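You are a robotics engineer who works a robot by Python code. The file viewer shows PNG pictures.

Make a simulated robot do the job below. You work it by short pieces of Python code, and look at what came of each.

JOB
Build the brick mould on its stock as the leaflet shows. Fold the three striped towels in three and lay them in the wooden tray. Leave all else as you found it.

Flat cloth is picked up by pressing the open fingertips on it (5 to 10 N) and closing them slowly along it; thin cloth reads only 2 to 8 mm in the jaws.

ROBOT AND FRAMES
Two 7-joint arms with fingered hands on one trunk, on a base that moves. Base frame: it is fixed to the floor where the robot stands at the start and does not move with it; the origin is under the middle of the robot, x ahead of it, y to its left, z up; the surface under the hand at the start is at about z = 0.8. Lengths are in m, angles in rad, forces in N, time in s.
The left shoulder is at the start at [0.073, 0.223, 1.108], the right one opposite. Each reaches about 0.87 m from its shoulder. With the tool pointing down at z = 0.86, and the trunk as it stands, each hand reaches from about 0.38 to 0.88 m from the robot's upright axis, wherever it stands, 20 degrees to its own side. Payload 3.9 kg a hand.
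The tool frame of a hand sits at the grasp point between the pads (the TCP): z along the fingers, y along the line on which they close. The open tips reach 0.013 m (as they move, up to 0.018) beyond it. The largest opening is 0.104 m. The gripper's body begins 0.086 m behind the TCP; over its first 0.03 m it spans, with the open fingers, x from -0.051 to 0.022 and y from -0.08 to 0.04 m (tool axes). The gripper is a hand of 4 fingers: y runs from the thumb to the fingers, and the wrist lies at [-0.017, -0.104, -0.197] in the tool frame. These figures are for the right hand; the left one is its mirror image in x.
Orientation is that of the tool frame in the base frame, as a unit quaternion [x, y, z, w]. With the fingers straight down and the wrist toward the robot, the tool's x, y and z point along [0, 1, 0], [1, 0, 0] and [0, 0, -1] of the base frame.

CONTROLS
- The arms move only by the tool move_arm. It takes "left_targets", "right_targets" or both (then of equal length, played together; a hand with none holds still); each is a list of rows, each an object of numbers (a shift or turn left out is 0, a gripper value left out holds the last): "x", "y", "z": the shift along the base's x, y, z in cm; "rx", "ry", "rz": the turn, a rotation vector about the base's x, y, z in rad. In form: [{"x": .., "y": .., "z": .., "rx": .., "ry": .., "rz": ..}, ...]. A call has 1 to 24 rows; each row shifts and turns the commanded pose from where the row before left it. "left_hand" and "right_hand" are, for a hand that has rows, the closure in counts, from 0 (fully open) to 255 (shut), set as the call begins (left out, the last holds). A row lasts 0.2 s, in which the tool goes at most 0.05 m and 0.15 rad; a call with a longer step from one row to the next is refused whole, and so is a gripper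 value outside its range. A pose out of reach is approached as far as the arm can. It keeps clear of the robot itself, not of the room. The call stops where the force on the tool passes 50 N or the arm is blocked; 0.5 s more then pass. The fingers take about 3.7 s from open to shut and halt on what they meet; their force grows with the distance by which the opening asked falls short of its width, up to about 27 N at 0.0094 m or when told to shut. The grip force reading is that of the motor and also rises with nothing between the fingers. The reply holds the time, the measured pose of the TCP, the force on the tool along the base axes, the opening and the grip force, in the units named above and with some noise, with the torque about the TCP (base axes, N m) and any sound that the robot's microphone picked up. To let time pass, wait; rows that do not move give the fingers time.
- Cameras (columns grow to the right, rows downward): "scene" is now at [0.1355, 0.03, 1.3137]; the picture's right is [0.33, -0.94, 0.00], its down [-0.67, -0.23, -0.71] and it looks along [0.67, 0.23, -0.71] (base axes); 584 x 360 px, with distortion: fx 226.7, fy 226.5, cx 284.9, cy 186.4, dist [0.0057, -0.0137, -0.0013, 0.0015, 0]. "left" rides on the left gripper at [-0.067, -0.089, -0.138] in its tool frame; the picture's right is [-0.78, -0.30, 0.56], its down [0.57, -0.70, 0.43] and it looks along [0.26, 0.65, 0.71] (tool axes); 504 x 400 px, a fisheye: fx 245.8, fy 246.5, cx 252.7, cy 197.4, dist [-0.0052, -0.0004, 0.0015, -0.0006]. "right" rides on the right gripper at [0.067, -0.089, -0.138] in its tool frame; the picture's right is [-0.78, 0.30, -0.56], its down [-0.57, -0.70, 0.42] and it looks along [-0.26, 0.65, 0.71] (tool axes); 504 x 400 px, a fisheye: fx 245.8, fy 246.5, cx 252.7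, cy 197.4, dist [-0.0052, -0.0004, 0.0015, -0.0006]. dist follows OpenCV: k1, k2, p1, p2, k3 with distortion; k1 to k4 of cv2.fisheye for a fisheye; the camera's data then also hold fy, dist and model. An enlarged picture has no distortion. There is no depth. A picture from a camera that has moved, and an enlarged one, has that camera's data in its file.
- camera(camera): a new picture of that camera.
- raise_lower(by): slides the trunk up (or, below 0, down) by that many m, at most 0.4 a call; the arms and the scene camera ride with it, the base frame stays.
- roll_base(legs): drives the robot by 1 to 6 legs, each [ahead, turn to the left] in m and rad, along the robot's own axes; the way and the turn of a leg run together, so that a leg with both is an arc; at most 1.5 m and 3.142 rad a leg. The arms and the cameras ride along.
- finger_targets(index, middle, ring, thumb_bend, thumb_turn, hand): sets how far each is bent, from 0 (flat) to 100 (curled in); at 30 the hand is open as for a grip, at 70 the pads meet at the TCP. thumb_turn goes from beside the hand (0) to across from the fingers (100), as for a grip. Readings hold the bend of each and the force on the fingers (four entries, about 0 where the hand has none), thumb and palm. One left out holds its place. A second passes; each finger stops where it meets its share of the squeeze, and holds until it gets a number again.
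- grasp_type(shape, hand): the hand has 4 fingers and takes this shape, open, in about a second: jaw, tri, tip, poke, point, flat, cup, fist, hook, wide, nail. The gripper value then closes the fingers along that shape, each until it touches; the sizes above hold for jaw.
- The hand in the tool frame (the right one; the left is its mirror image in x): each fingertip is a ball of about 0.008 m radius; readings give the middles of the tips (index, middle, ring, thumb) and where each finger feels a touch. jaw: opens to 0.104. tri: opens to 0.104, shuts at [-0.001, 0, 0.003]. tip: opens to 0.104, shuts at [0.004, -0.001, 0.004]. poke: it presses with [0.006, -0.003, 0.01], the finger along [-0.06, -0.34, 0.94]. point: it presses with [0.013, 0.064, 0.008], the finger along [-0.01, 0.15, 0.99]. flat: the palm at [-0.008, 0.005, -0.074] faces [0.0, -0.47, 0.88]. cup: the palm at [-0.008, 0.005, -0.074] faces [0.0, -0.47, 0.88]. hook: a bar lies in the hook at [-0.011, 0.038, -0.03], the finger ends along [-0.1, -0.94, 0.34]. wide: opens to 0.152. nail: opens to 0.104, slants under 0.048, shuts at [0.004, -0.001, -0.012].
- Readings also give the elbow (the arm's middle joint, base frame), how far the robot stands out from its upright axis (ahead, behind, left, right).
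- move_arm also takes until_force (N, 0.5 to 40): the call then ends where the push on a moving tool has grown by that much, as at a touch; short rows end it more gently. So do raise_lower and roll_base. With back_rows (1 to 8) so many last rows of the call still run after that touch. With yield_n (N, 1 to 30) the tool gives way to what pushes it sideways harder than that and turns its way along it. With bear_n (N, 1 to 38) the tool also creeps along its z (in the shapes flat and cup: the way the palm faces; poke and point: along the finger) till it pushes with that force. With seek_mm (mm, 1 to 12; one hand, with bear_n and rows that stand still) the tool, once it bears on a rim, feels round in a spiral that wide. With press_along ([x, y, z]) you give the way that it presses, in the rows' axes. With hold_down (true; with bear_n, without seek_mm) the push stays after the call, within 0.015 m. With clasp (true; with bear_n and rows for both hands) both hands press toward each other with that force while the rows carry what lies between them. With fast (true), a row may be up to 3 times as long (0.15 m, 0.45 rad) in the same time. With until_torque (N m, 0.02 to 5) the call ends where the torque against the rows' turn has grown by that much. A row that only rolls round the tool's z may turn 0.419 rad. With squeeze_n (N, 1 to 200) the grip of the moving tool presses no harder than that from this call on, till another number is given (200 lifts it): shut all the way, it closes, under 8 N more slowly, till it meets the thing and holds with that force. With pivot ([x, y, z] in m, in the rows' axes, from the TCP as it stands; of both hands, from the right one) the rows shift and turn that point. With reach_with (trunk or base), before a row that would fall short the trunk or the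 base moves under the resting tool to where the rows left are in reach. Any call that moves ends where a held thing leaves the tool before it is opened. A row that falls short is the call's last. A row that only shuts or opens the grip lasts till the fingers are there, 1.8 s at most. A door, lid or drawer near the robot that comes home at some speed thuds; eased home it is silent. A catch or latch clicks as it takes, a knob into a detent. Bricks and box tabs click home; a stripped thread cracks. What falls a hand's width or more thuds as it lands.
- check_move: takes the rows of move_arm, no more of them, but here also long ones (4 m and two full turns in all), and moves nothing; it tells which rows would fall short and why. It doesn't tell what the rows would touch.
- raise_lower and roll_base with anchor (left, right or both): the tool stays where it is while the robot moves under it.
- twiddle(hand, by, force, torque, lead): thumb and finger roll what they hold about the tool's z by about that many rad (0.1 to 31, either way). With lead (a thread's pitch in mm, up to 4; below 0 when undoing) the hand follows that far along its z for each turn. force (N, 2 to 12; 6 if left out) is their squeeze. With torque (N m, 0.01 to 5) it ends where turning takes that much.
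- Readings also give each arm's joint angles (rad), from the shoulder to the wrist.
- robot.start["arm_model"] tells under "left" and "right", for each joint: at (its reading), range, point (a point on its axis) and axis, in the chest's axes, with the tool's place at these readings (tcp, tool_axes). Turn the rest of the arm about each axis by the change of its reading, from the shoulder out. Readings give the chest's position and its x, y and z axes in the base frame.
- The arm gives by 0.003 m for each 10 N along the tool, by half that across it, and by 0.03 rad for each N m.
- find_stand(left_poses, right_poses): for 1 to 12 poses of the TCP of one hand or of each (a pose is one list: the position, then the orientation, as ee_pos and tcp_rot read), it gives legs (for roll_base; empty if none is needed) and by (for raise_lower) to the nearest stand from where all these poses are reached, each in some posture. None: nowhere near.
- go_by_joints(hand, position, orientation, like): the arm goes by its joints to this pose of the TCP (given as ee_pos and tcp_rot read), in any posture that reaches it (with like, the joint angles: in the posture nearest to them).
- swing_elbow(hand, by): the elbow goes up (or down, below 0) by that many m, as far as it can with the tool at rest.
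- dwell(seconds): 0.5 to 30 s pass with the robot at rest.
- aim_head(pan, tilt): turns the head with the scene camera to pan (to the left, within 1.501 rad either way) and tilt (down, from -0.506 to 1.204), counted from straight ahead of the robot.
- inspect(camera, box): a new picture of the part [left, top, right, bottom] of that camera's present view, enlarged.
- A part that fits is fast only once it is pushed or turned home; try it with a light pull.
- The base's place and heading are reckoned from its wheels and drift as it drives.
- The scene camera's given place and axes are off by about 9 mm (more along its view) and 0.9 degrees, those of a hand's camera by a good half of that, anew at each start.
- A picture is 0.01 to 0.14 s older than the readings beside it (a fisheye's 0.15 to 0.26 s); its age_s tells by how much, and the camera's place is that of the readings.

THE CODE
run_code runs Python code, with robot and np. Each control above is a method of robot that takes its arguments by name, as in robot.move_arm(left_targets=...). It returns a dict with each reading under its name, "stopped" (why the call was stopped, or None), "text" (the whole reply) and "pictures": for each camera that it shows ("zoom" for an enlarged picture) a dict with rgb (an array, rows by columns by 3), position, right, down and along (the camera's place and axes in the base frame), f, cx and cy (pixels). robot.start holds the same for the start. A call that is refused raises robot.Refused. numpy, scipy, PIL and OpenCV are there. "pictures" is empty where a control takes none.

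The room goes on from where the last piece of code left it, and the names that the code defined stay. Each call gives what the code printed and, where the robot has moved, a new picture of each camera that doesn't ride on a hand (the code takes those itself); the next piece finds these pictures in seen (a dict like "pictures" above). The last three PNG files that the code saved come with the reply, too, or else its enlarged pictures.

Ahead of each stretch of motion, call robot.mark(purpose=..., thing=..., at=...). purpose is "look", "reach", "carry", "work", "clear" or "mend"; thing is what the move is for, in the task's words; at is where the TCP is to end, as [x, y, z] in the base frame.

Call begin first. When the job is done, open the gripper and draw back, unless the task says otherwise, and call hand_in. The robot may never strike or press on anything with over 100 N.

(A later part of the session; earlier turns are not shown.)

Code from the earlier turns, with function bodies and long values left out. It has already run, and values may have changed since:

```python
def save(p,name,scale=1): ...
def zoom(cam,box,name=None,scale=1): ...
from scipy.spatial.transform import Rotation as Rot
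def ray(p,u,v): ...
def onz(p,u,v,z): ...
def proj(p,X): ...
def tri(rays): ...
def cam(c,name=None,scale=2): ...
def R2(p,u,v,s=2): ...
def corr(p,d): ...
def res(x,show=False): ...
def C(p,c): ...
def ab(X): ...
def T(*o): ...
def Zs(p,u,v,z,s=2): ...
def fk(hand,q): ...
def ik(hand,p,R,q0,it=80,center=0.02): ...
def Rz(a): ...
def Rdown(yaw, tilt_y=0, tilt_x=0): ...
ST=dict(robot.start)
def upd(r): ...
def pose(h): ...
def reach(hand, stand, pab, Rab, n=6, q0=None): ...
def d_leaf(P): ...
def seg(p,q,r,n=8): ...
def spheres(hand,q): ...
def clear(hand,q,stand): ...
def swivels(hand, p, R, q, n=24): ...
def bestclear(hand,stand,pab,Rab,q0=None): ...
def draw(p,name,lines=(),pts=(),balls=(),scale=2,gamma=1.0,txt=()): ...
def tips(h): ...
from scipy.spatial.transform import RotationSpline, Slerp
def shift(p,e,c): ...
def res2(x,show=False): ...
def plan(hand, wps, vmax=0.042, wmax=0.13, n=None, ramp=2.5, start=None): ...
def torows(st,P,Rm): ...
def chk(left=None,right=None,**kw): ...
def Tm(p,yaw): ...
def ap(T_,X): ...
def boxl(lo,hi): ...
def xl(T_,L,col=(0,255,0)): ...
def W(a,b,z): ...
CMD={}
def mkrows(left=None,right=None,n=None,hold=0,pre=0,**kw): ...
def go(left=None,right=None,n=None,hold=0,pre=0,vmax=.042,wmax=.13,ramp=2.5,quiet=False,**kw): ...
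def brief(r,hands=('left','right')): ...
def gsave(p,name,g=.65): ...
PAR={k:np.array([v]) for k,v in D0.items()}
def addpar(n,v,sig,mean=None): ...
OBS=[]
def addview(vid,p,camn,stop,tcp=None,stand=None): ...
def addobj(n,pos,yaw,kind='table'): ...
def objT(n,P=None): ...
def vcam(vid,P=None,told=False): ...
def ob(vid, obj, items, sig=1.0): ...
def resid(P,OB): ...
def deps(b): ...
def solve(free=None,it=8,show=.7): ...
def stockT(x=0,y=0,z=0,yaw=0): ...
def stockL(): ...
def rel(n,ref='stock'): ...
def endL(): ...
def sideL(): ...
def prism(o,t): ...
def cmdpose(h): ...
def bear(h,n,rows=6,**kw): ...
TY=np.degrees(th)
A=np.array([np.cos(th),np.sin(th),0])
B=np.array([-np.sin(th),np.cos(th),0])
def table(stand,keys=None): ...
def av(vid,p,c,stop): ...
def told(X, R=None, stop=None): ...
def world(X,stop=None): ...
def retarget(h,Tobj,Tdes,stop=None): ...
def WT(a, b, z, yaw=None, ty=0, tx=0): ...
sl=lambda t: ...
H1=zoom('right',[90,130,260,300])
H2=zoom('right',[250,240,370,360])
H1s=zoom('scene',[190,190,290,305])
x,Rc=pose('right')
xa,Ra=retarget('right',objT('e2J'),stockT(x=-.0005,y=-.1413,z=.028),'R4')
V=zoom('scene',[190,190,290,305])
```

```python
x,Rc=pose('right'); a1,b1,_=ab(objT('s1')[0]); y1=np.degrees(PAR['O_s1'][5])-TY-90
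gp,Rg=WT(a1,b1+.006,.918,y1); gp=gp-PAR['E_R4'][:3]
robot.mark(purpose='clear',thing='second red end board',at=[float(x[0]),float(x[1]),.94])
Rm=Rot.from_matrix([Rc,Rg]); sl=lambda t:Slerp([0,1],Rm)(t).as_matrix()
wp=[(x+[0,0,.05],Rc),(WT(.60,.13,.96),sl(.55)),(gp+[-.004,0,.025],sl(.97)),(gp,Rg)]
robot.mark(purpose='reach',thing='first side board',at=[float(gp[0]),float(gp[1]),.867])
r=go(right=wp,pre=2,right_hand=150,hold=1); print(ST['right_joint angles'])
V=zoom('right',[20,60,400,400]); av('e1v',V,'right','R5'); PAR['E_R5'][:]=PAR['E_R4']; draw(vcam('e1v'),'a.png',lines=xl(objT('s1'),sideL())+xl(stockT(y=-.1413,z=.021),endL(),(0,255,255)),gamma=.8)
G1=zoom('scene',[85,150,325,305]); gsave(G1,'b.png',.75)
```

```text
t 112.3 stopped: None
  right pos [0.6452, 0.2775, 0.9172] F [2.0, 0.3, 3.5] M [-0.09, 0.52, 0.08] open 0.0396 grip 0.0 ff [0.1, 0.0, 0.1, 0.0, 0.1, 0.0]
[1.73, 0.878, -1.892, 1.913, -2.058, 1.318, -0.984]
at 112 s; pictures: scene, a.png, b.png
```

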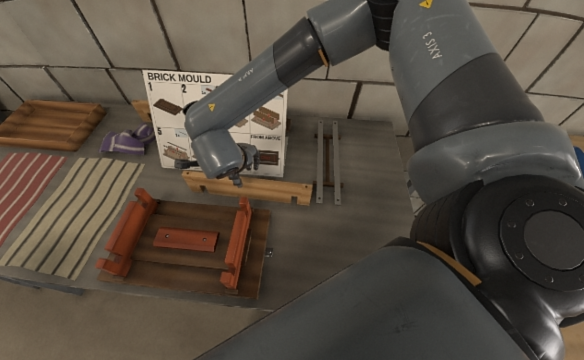

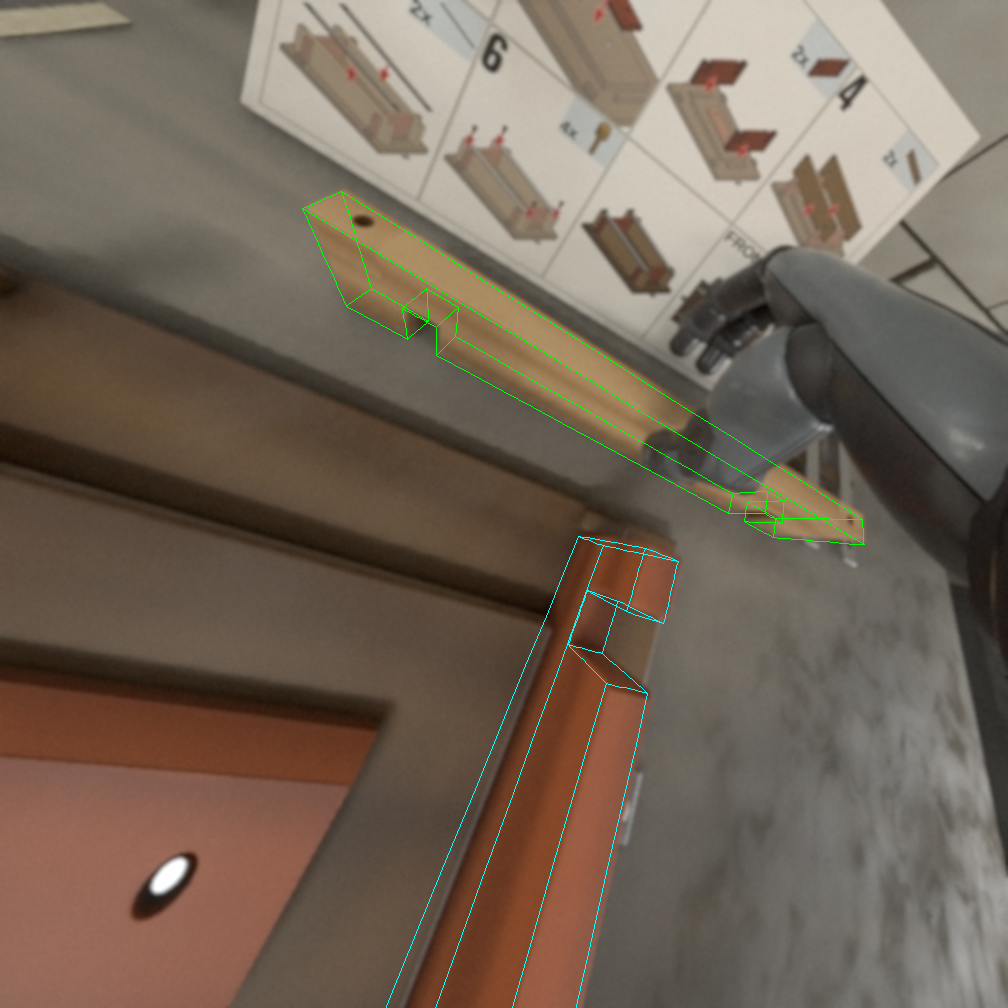

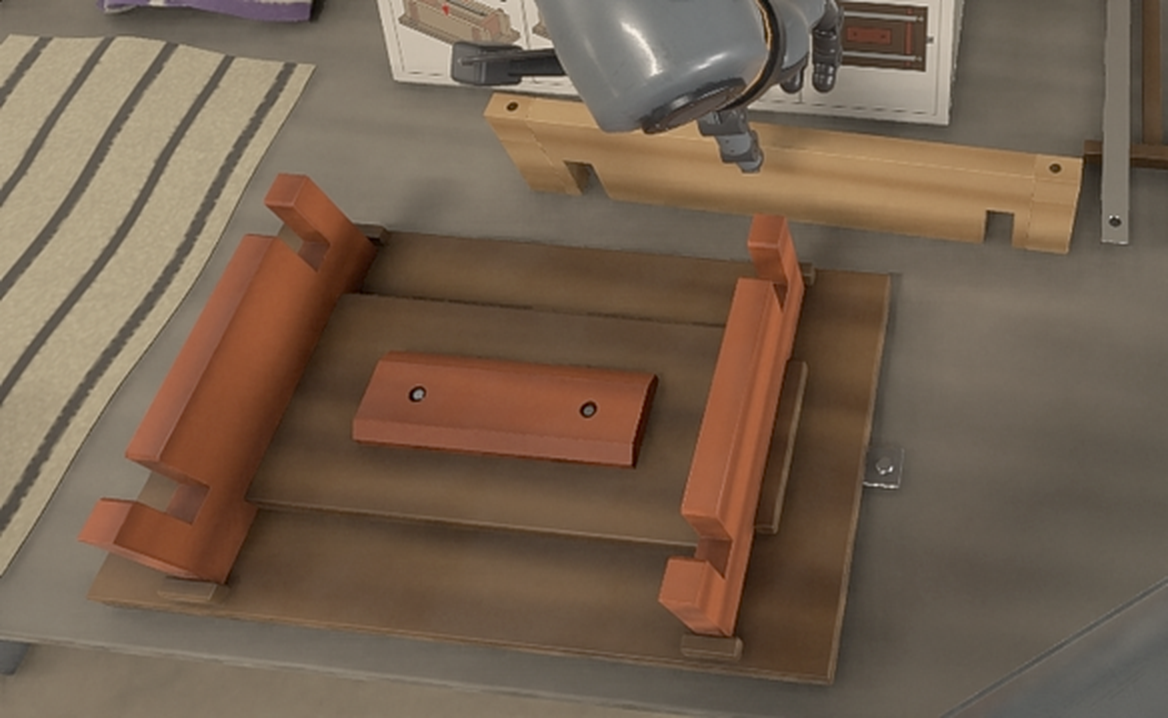

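```python
K1=zoom('scene',[90,180,170,290]); K2=zoom('scene',[200,190,270,300])
gsave(K1,'a.png',.75); gsave(K2,'b.png',.75)
r=go(right=[(gp-[0,0,.051],Rg)],vmax=.014,right_hand=170,quiet=True); print(ST['right_opening'],ST['right_finger forces'],ST['right_ee_pos'],ST['right_force'])
r=upd(robot.move_arm(right_targets=[dict(z=0.)]*3,right_hand=255,squeeze_n=200)); brief(r,['right'])
```

```text
0.0344 [0.1, 0.0, 0.0, 0.1, 0.0, 0.0] [0.6455, 0.2781, 0.8659] [1.8, 0.1, 3.4]
t 115.7 stopped: None
  right pos [0.6458, 0.2782, 0.8658] F [2.3, 0.5, 3.6] M [-0.05, 0.43, 0.13] open 0.0115 grip 26.7 ff [14.0, 7.9, 3.9, 0.0, 25.0, 0.1]
  > right_mean force: [2.21, 0.31, 3.62]
  > right_touch: [[0.0082, 0.0089, 0.0036], [-0.0106, 0.0097, 0.0037], [-0.0313, 0.0099, -0.0003], [0.0002, -0.0082, 0.0019]]
at 116 s; pictures: scene, a.png, b.png
```

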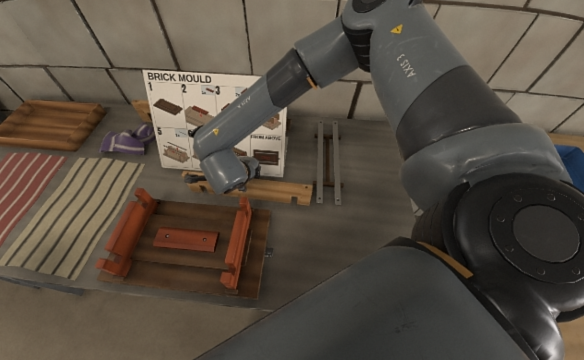

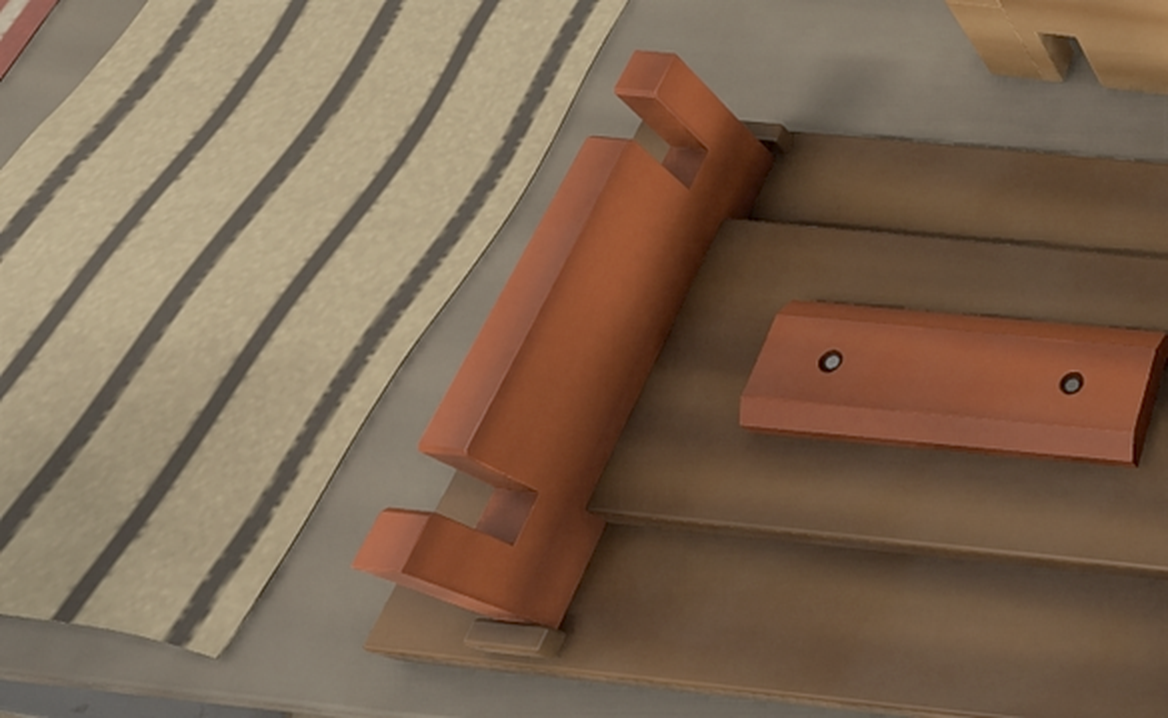

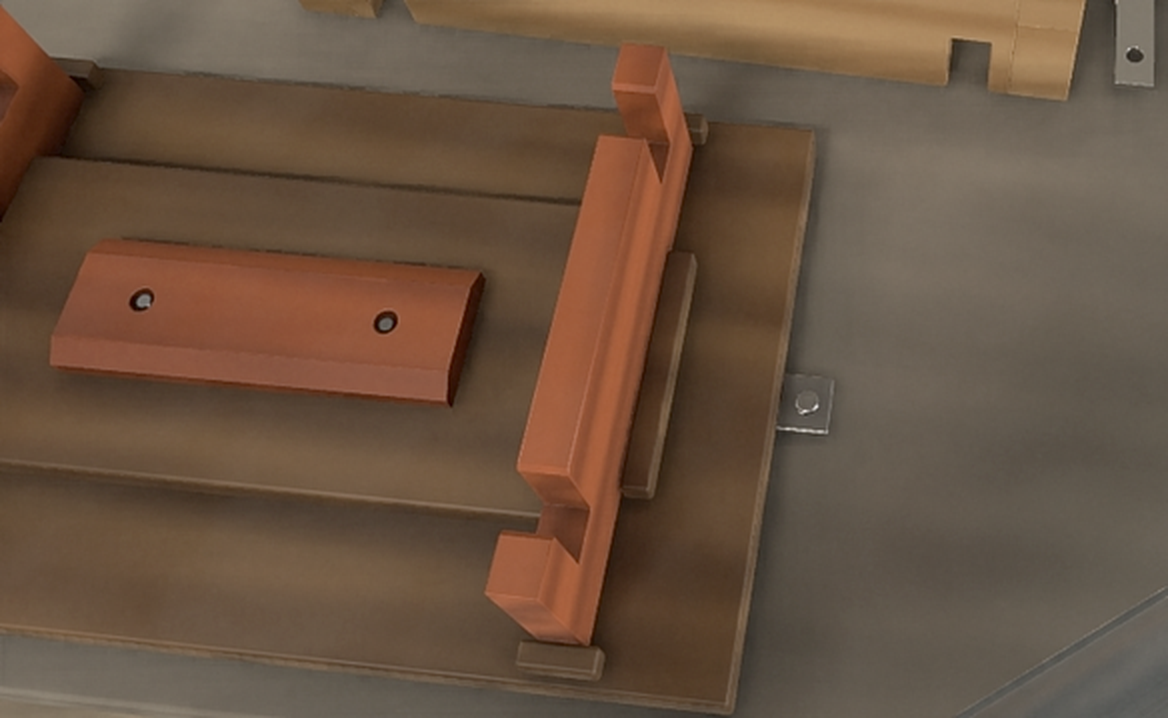

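```python
av('K1',K1,'scene','S2');av('K2',K2,'scene','S2')
for n,y_ in(('eLft',.1415),('eRgt',-.1413)):
    t=stockT(y=y_,z=.0209)[0]; addpar('O_'+n,[*t,0,0,np.radians(TY)],[1,1,.0005,.002,.002,3])
ob('K1','eLft',{'-eL,eT,eH':(353,567),'-eL,-eT,eH':(400,573),'eL,eT,eH':(636,50),'eL,-eT,eH':(675,53),'eO,-eT,eD':(707,149),'eI,-eT,eD':(689,188),'-eO,-eT,eD':(515,546),'-eI,-eT,eD':(537,490),'-eI,eT,eD':(499,486)},.7)
ob('K1','stock',{'0,dS,dH':(832,361),'0,-dS,dH':(1072,383),'-tI,t2,tH':(475,619),'-tI,t1,tH':(548,627),'-tO,t2,tH':(464,643)})
ob('K2','eRgt',{'eL,eT,eH':(620,43),'eL,-eT,eH':(665,45),'-eL,eT,eH':(485,593),'-eL,-eT,eH':(541,599),'-eL,eT,0':(541,641),'-eL,-eT,0':(588,645),'-eI,-eT,eD':(588,508),'-eI,eT,eD':(541,504),'-eO,-eT,eD':(578,563),'eI,-eT,eD':(661,182)},.7)
ob('K2','stock',{'0,dS,dH':(143,300),'0,-dS,dH':(386,323),'0,-sy,sZ':(807,401),'-tI,-t1,tH':(519,642),'-tI,-t2,tH':(601,649),'cW,-cO,cH':(696,254),'-cW,-cO,cH':(652,493)})
ob('K2','barA',{'-gS,0,bZ':(1134.5,55)})
ob('e1v','s1',{'gS,0,gH':(363,220),'gL,gT,gH':(303,208),'gL,gT,0':(346,306),'-gL,gT,gH':(864,545)},1.5)
ob('e1v','eRgt',{'eL,-eT,eH':(679,561),'eL,eT,eH':(643,549),'eI,eT,eD':(568,645)},1.5); ob('e1v','stock',{'0,-dS,dH':(169,875)},1.5)
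solve(show=1.8); print(rel('eLft'),rel('eRgt'),PAR['E_R5'])
def slotT(sign,z):
    # pose of a side board in the front (-1) or back (+1) slots of the two end boards; z: its foot above the table
    m=(PAR['eI'][0]+PAR['eO'][0])/2; L=ap(objT('eLft'),[sign*m,0,.06]); R_=ap(objT('eRgt'),[sign*m,0,.06]); d=L-R_; c=(L+R_)/2
    return np.array([c[0],c[1],.8+z]),Rz(np.arctan2(d[1],d[0]))
x,Rc=cmdpose('right'); Th=objT('s1'); Th=(Th[0]+.0008*A,Th[1])
xa,Ra=retarget('right',Th,slotT(-1,.119),'R5')
robot.mark(purpose='carry',thing='first side board into the front slots of the end boards',at=[float(xa[0]),float(xa[1]),.887])
wp=[(x+[0,0,.08],Rc),(x+[-.025,.015,.132],Rc),(xa+[.035,-.01,.014],Ra),(xa,Ra)]
chk(right=wp,vmax=.032)
r=go(right=wp,vmax=.032,hold=2); print(ST['right_joint angles'],ST['right_elbow'])
cam('right','a.png'); zoom('scene',[70,150,330,320],'b.png',2)
```

```text
n 413 rms mm 0.6 [('pl', 'tool', '0.531919,0.388628,1.023722', np.float64(1.8)), ('H1s', 'stock', '-sW,-sL,sH', np.float64(1.9)), ('a1', 'stock', 'cW,cO,cH', np.float64(1.9)), ('a1s', 'stock', '-pW,-pL,pH', np.float64(2.0)), ('G1', 'stock', '-sW,-sL,sH', np.float64(1.9)), ('G1', 'stock', '-pW,-pL,pH', np.float64(2.1)), ('c1s', 'stock', '-sW,-sL,sH', np.float64(2.1))]
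(array([ -0.3, 141.1,  21.1]), array([ 0.06, -0.1 ,  0.01])) (array([   0.2, -140.2,   21.2]), array([-0.29, -0.09,  0.08])) [ 0.0017 -0.0016  0.0001 -0.0005  0.0028 -0.0007]
rows [15]
every row is in reach
right fingertips at the last pose, as now bent (base frame): [[0.388, 0.365, 0.981], [0.393, 0.347, 0.982], [0.397, 0.327, 0.986], [0.362, 0.352, 0.983]]
t 119.2 stopped: None
  right pos [0.3766, 0.3548, 0.9855] F [1.7, 0.1, -0.6] M [-0.04, 0.48, 0.09] open 0.0115 grip 26.7 ff [15.6, 7.1, 2.5, 0.0, 25.3, 0.0]
  > right_mean force: [1.58, 0.23, -0.73]
  > right_touch: [[0.0081, 0.01, 0.004], [-0.0116, 0.0093, 0.0041], [-0.0303, 0.0081, -0.0014], [0.0018, -0.0072, 0.003]]
[1.925, 0.178, -1.599, 1.635, -1.719, 1.662, -0.73] [0.549, 0.1671, 1.327]
at 119 s; pictures: scene, a.png, b.png
```

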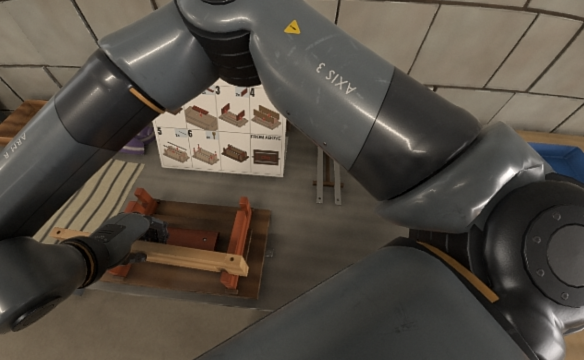

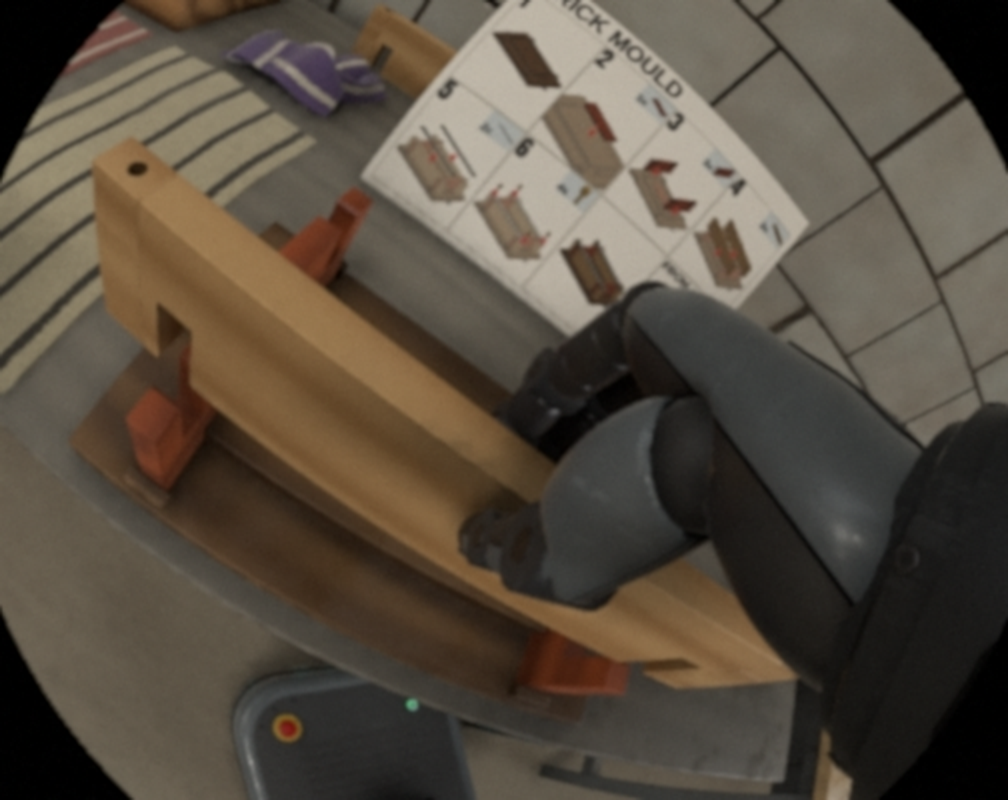

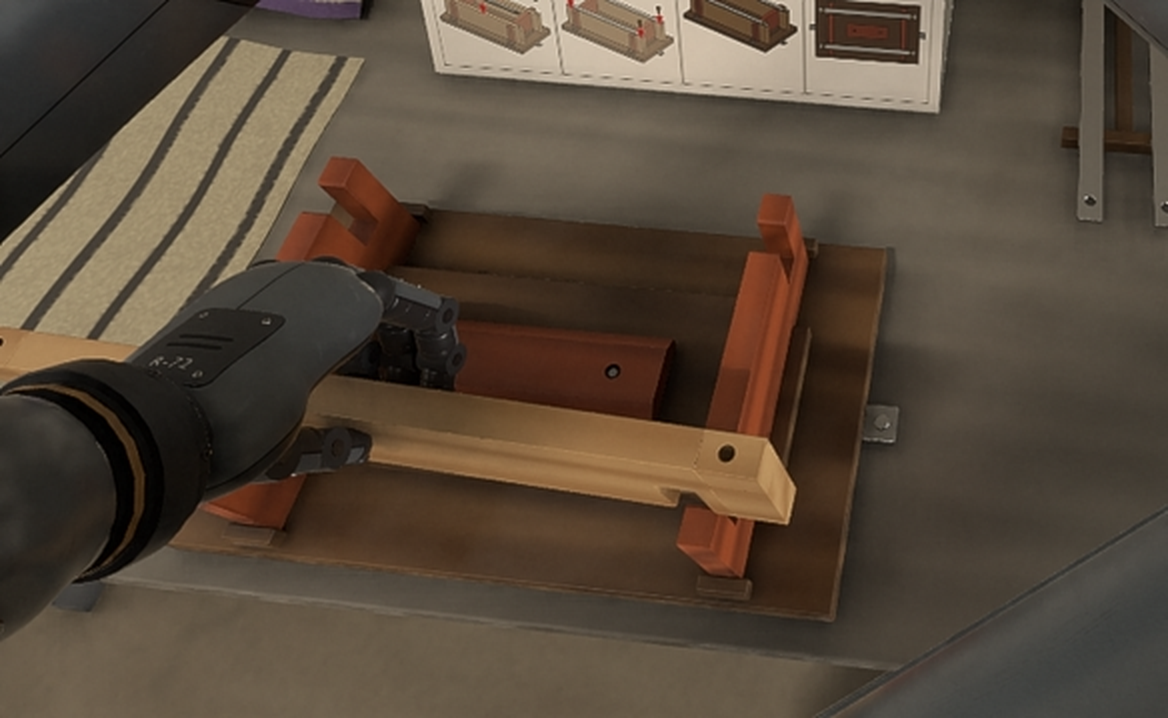

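```python
H1=zoom('right',[25,60,200,260]); H2=zoom('right',[245,275,405,375]); H1s=zoom('scene',[200,230,270,300])
gsave(H1,'a.png');gsave(H2,'b.png');gsave(H1s,'c.png')
```

```text
at 119 s; pictures: a.png, b.png, c.png
```

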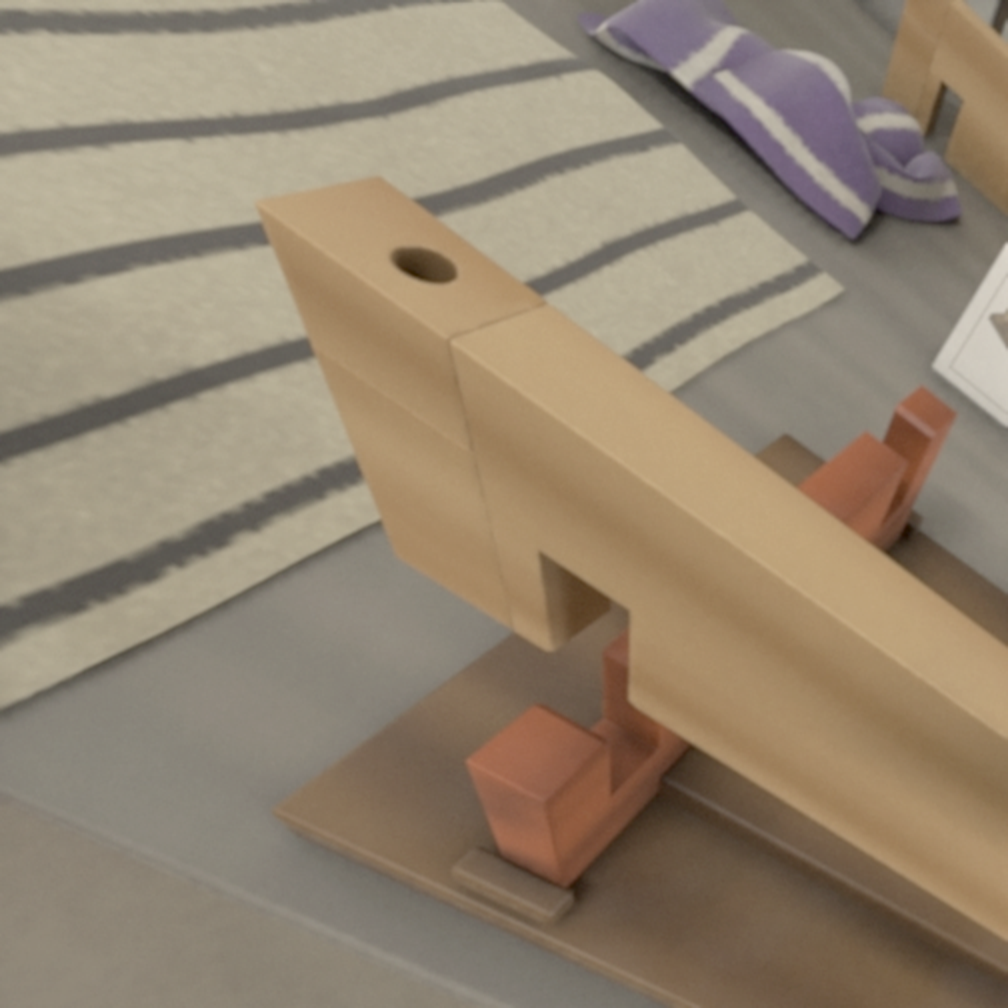

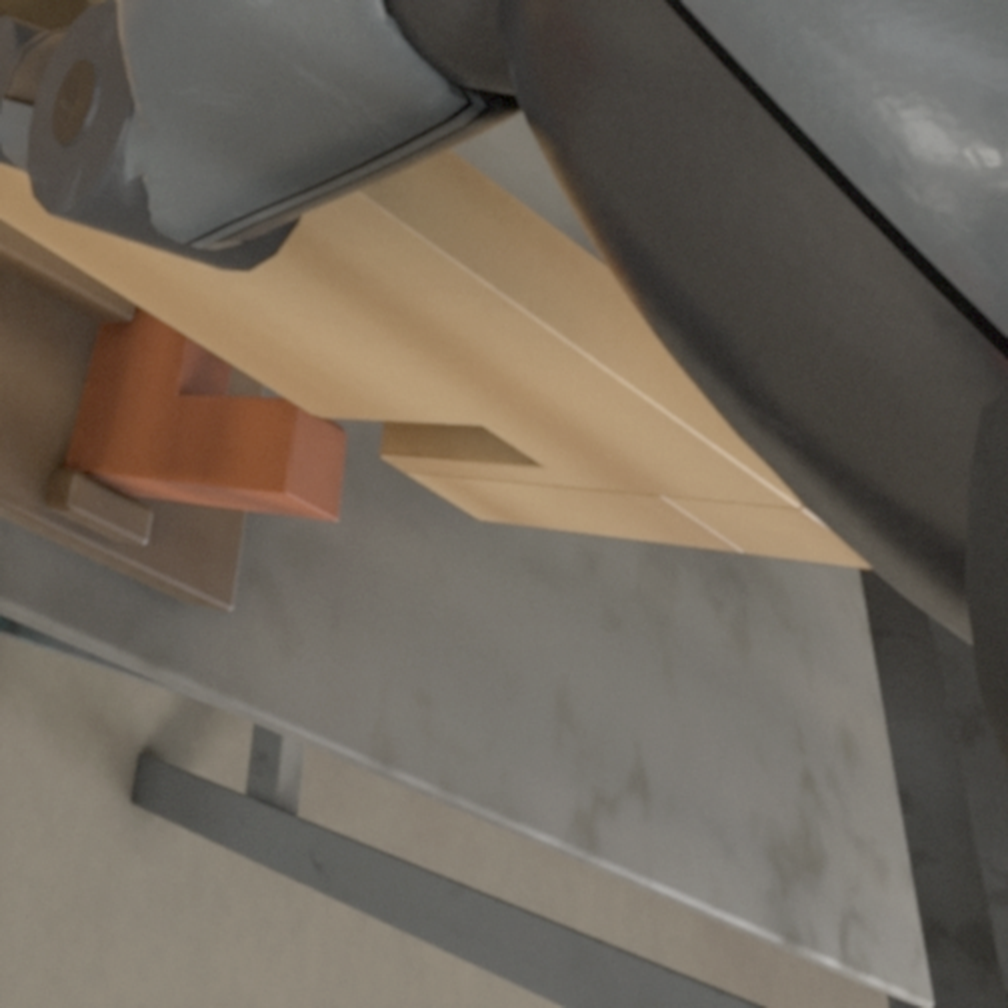

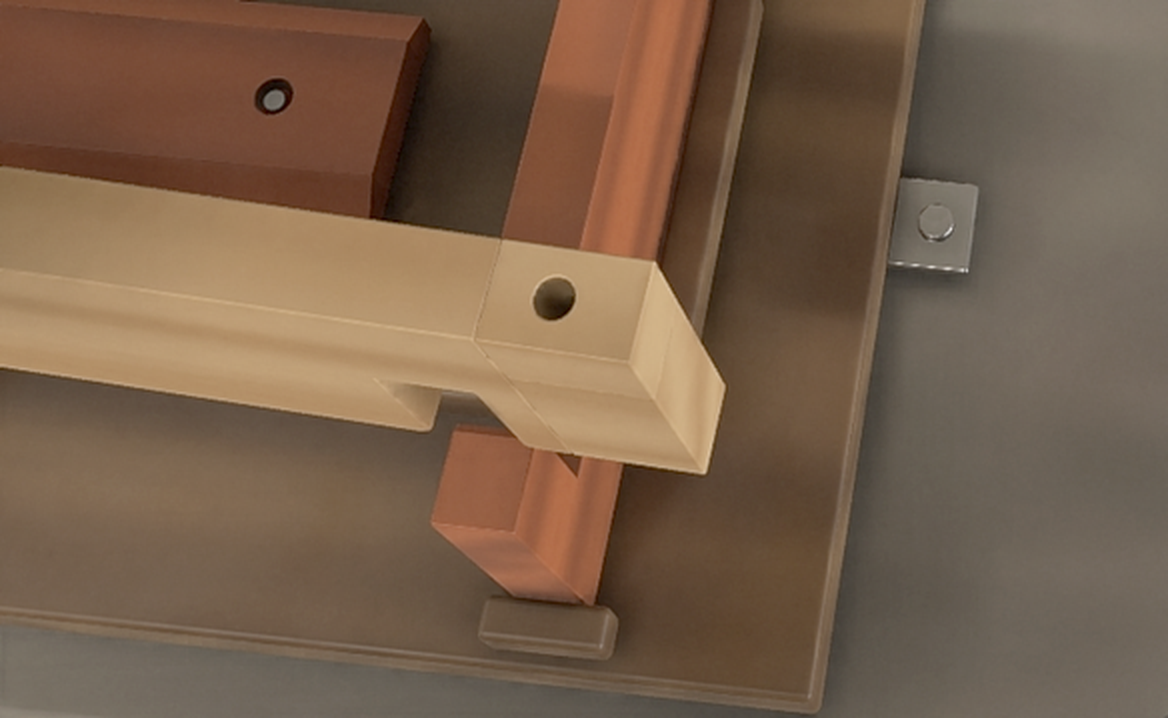

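```python
av('f1',H1,'right','R6');av('f2',H2,'right','R6');av('f1s',H1s,'scene','S2')
addobj('s1H',slotT(-1,.119)[0],TY+90,'free')
ob('f1','s1H',{'gS,0,gH':(424,265),'gL,gT,gH':(257,203),'gL,-gT,gH':(381,176),'gL,gT,0':(400,555),'gO,gT,gD':(541,551),'gI,gT,gD':(629,608)},.7)
ob('f1','eLft',{'-eL,eT,eH':(467,762),'-eL,-eT,eH':(543,803),'-eL,-eT,0':(566,886),'eL,eT,eH':(921,387),'eL,-eT,eH':(956,412),'-eO,-eT,eD':(611,793)},.7); ob('f1','stock',{'-sW,sL,sH':(274,811)})
ob('f2','s1H',{'-gL,gT,0':(481,520),'-gL,gT,0|-gL,gT,gH':(860,568),'-gO,gT,gD':(543,465),'-gI,gT,gD':(484,426),'-gL,gT,gH|gL,gT,gH':(700,436)},.7)
ob('f2','eRgt',{'-eL,eT,eH':(287,491),'-eL,-eT,eH':(339,520),'-eL,eT,0':(68,465),'-eO,eT,eD':(180,393)},.7); ob('f2','stock',{'-sW,-sL,sH':(233,608)},1.5)
ob('f1s','s1H',{'-gS,0,gH':(554,298),'-gL,-gT,gH':(657,261),'-gL,gT,gH':(629,363),'-gL,gT,0':(706,474),'-gL,-gT,0':(726,384),'-gL,-gT,gH|gL,-gT,gH':(20,169)},.7)
ob('f1s','eRgt',{'-eL,eT,eH':(431,523),'-eL,-eT,eH':(513,534),'-eL,-eT,0':(593,605),'-eO,-eT,eD':(577,478)},.7); ob('f1s','stock',{'0,-dS,dH':(274,98),'0,-sy,sZ':(937,221)})
solve(show=1.8)
def relT(n,T_):
    t,R=T_; t2,R2_=objT(n); return (R.T@(t2-t)*1000).round(1),np.degrees(Rot.from_matrix(R.T@R2_).as_euler('ZYX')).round(2)
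print(relT('s1H',slotT(-1,.119)),PAR['E_R6'],rel('eLft'),rel('eRgt'))
print([(b['v'],b['e'],round(d*1000,1)) for b,d in zip(OBS,resid(PAR,OBS)[1]) if b['v'] in('f1','f2','f1s') and d>.0006])
```

```text
n 448 rms mm 0.59 [('pl', 'tool', '0.531919,0.388628,1.023722', np.float64(1.8)), ('H1s', 'stock', '-sW,-sL,sH', np.float64(2.0)), ('a1', 'stock', 'cW,cO,cH', np.float64(1.9)), ('a1s', 'stock', '-pW,-pL,pH', np.float64(2.0)), ('G1', 'stock', '-pW,-pL,pH', np.float64(2.1)), ('c1s', 'stock', '-sW,-sL,sH', np.float64(2.0))]
(array([ 0.5, -0.6,  0.3]), array([-2.65,  0.14, -0.58])) [ 0.0008 -0.0009  0.     -0.0004  0.0068 -0.0031] (array([  0. , 141.3,  20.6]), array([ 0.01, -0.19,  0.05])) (array([  -0.1, -140.4,   21.9]), array([-0.22, -0.07,  0.08]))
[('f1', '-eL,-eT,0', np.float64(0.8)), ('f1', 'eL,eT,eH', np.float64(1.0)), ('f1', '-eO,-eT,eD', np.float64(0.7)), ('f1', '-sW,sL,sH', np.float64(0.7)), ('f1s', '-eO,-eT,eD', np.float64(0.8))]
at 119 s; pictures: none, as the robot has not moved
```

```python
xa,Ra=retarget('right',objT('s1H'),slotT(-1,.115),'R6')
r=go(right=[(xa,Ra)],n=3,quiet=True)
robot.mark(purpose='work',thing='first side board down into the slots',at=[float(xa[0]),float(xa[1]),float(xa[2]-.094)])
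r=go(right=[(xa-[0,0,.099],Ra)],vmax=.005,ramp=1,until_force=6); print('expected z',xa[2]-.094)
H1=zoom('right',[25,60,200,260]); H1s=zoom('scene',[190,220,280,305])
gsave(H1,'a.png');gsave(H1s,'c.png')
```

```text
t 123.6 stopped: stopped in row 15 (right hand): the force on the tool changed by as much as was asked; the commanded pose now lies on the row's line, as far along as the tool got
  right pos [0.3757, 0.3554, 0.9225] F [-0.3, 2.3, -1.5] M [0.03, -0.01, -0.01] open 0.0107 grip 27.0 ff [14.6, 8.8, 2.2, 0.0, 25.4, 0.0]
  > right_touch: [[0.0076, 0.0107, 0.0044], [-0.0113, 0.0086, 0.0041], [-0.0313, 0.0088, 0.0], [-0.0002, -0.0084, 0.0022]]
expected z 0.8875232821458038
at 124 s; pictures: scene, a.png, c.png
```

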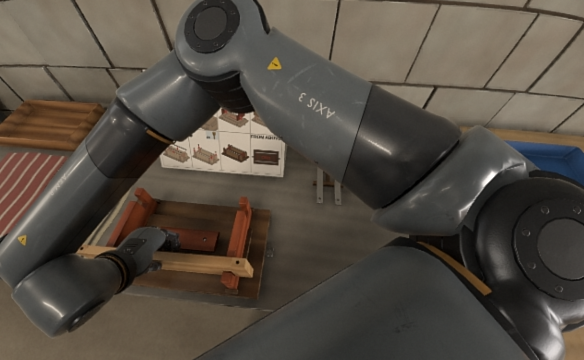

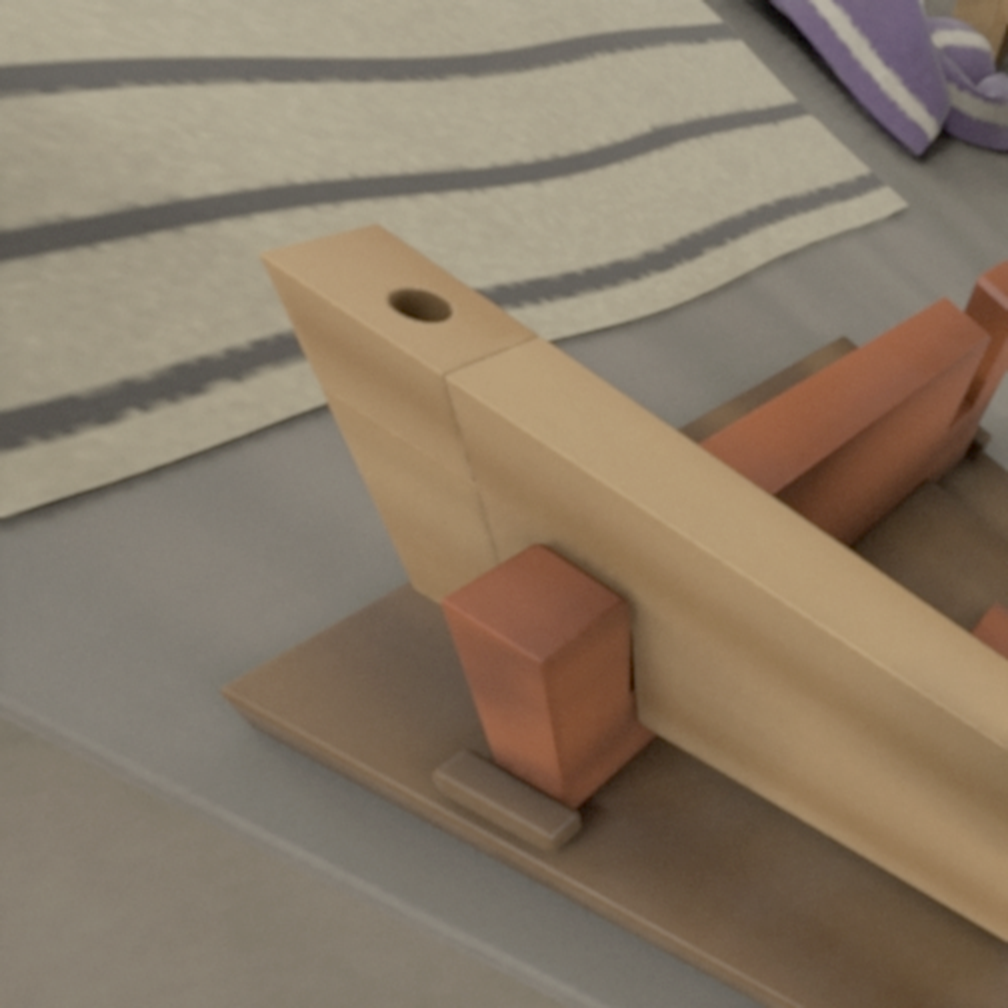

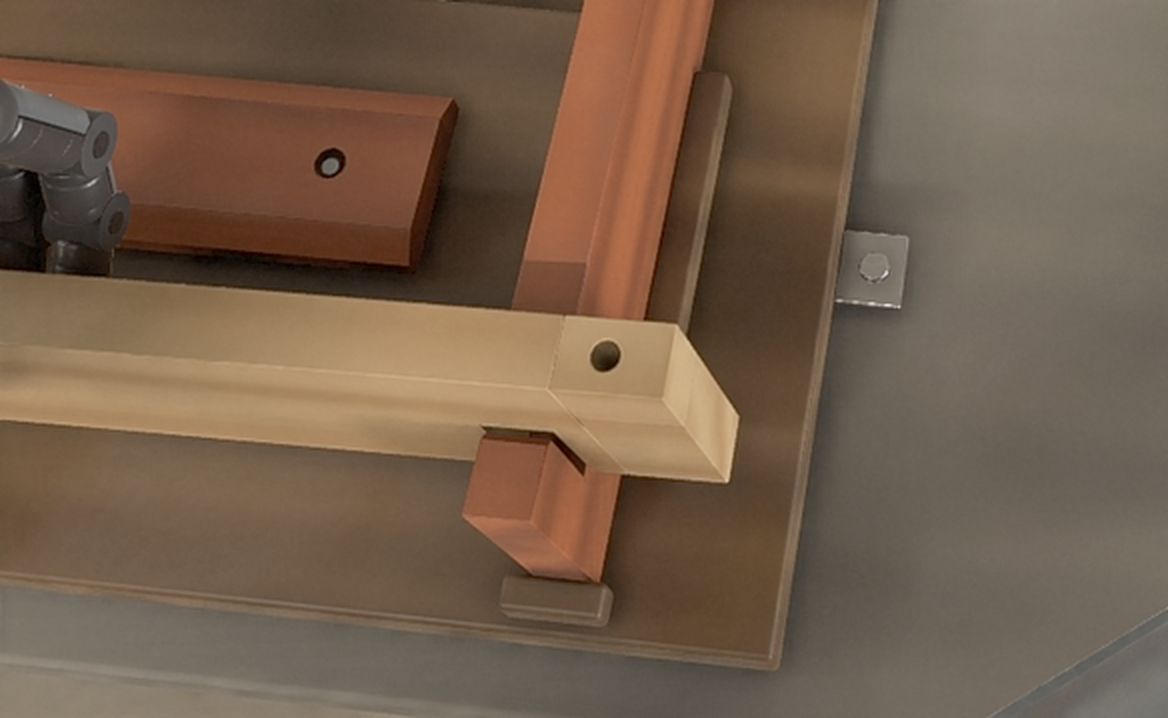

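```python
H2=zoom('right',[260,275,405,385]); gsave(H2,'b.png')
av('g1',H1,'right','R7');av('g2',H2,'right','R7');av('g1s',H1s,'scene','S2')
addobj('s1J',slotT(-1,.056)[0],TY+90,'free')
ob('g1','s1J',{'gS,0,gH':(420,305),'gL,gT,gH':(260,258),'gL,-gT,gH':(380,225),'gL,gT,0':(415,587)},.7)
ob('g1','eLft',{'-eL,eT,eH':(442,601),'-eL,-eT,eH':(540,662),'-eL,-eT,0':(574,809)},.7); ob('g1','stock',{'-sW,sL,sH':(222,691)})
ob('g1s','s1J',{'-gS,0,gH':(605,355),'-gL,-gT,gH':(677,323),'-gL,gT,gH':(663,399),'-gL,gT,0':(728,482),'-gL,-gT,0':(739,415),'-gL,-gT,gH|gL,-gT,gH':(20,272)},.7)
ob('g1s','stock',{'0,-dS,dH':(330,165),'0,-sy,sZ':(874,266)})
solve(show=1.9); print(relT('s1J',slotT(-1,.056)),PAR['E_R7'])
draw(vcam('g1s'),'a.png',lines=xl(objT('s1J'),sideL())+xl(objT('eRgt'),endL(),(0,255,255)),gamma=.7)
```

```text
n 464 rms mm 0.59 [('H1s', 'stock', '-sW,-sL,sH', np.float64(2.0)), ('a1s', 'stock', '-pW,-pL,pH', np.float64(2.0)), ('G1', 'stock', '-pW,-pL,pH', np.float64(2.2)), ('c1s', 'stock', '-sW,-sL,sH', np.float64(2.0))]
(array([-1.4, -0.4, -0.2]), array([ 0.31,  2.9 , -0.21])) [ 0.0009 -0.0005 -0.0002 -0.0019  0.0052 -0.0052]
at 124 s; pictures: b.png, a.png
```

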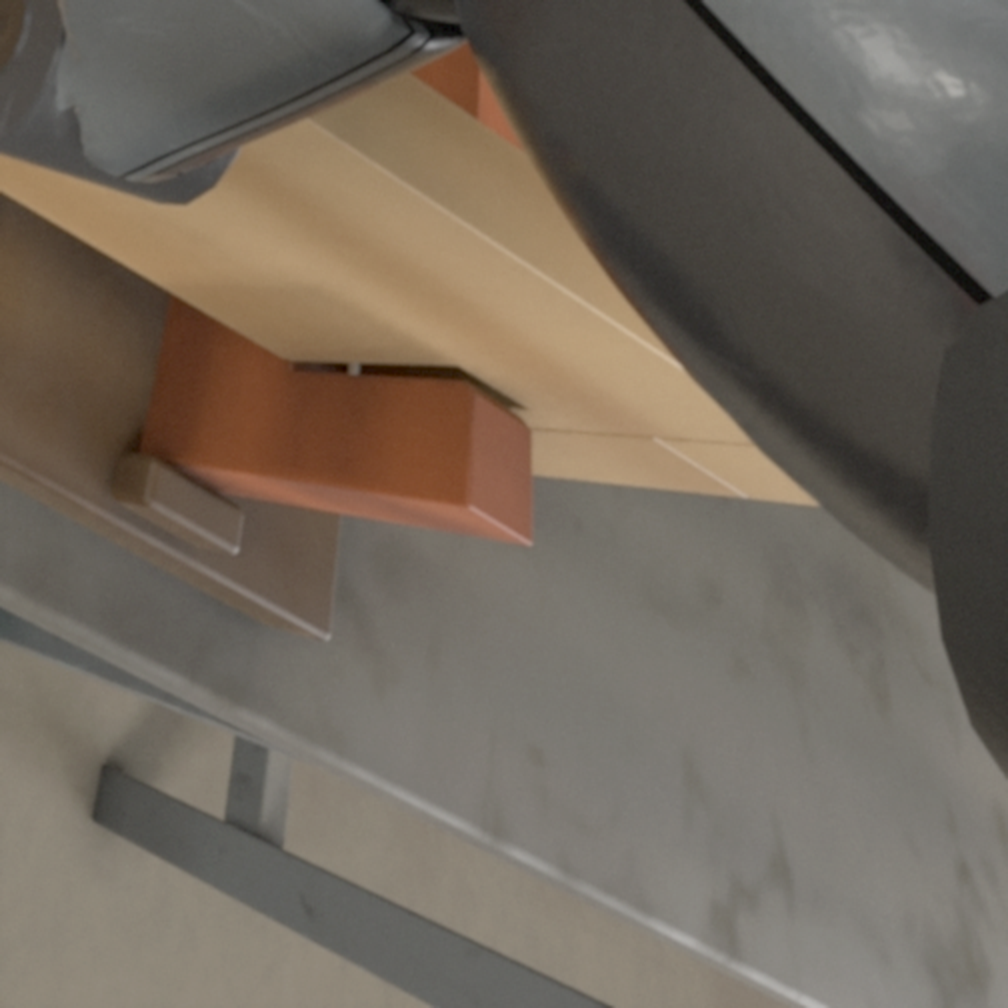

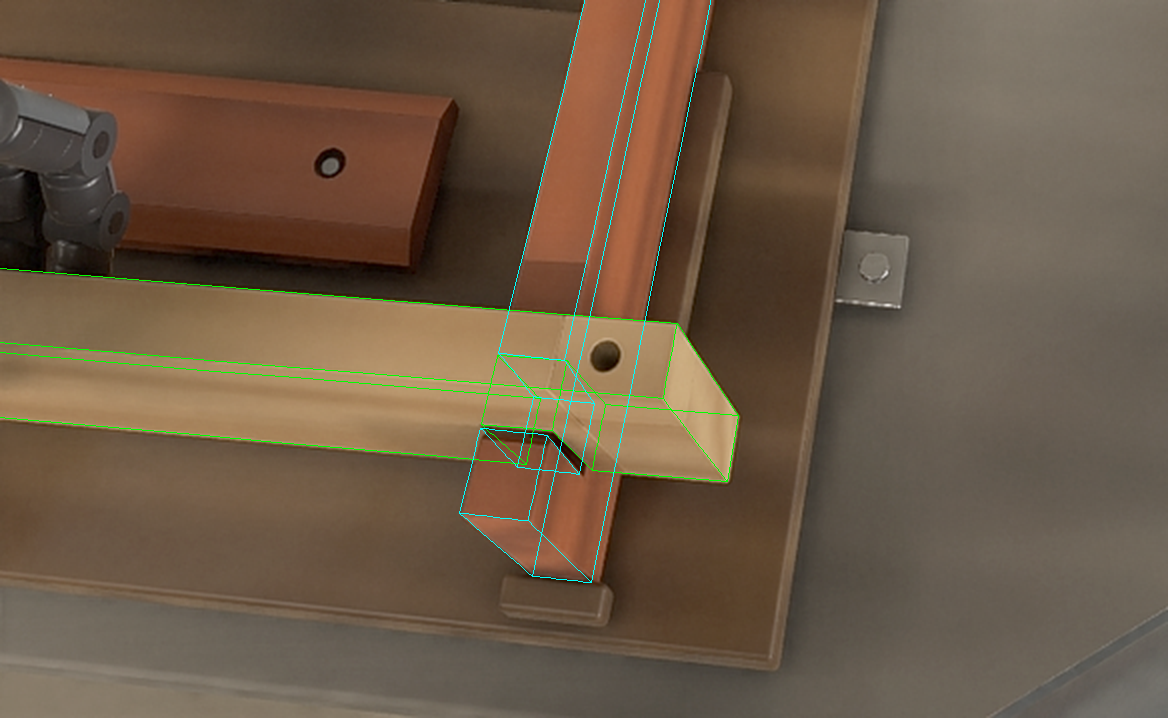

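```python
robot.mark(purpose='mend',thing='first side board, levelled in the slots',at=[float(xa[0]),float(xa[1]),.887])
CMD.pop('right',None); x,Rc=pose('right')
Td=slotT(-1,.050); Td=(Td[0]-.0003*B,Td[1])
xa,Ra=retarget('right',objT('s1J'),Td,'R7')
r=go(right=[(x+.0012*B+[0,0,.001],Rc),(xa,Ra)],n=6,until_force=8)
if not r['stopped']:
    r=go(right=[(xa-[0,0,.034],Ra)],vmax=.004,ramp=1,until_force=7); print('expected z',xa[2]-.029)
H1=zoom('right',[25,60,200,260]); H1s=zoom('scene',[90,200,290,305])
gsave(H1,'a.png');gsave(H1s,'c.png')
```

```text
t 125.1 stopped: None
  right pos [0.3772, 0.3516, 0.9159] F [-0.1, 0.3, -3.7] M [-0.03, 0.04, -0.05] open 0.0107 grip 27.6 ff [14.5, 7.7, 2.1, 0.0, 24.6, 0.0]
  > right_touch: [[0.0081, 0.0103, 0.0042], [-0.0104, 0.0091, 0.0043], [-0.0307, 0.0081, -0.0005], [-0.0007, -0.0087, 0.0029]]
t 127.8 stopped: stopped in row 10 (right hand): the force on the tool changed by as much as was asked; the commanded pose now lies on the row's line, as far along as the tool got
  right pos [0.3764, 0.3521, 0.8877] F [-0.6, 1.4, -4.0] M [-0.02, -0.01, -0.02] open 0.0107 grip 26.7 ff [14.4, 7.7, 2.4, 0.0, 24.4, 0.1]
  > right_touch: [[0.0081, 0.009, 0.0036], [-0.0106, 0.0097, 0.0044], [-0.0313, 0.0084, -0.0016], [0.0003, -0.0091, 0.003]]
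expected z 0.8880929271339266
at 128 s; pictures: scene, a.png, c.png
```

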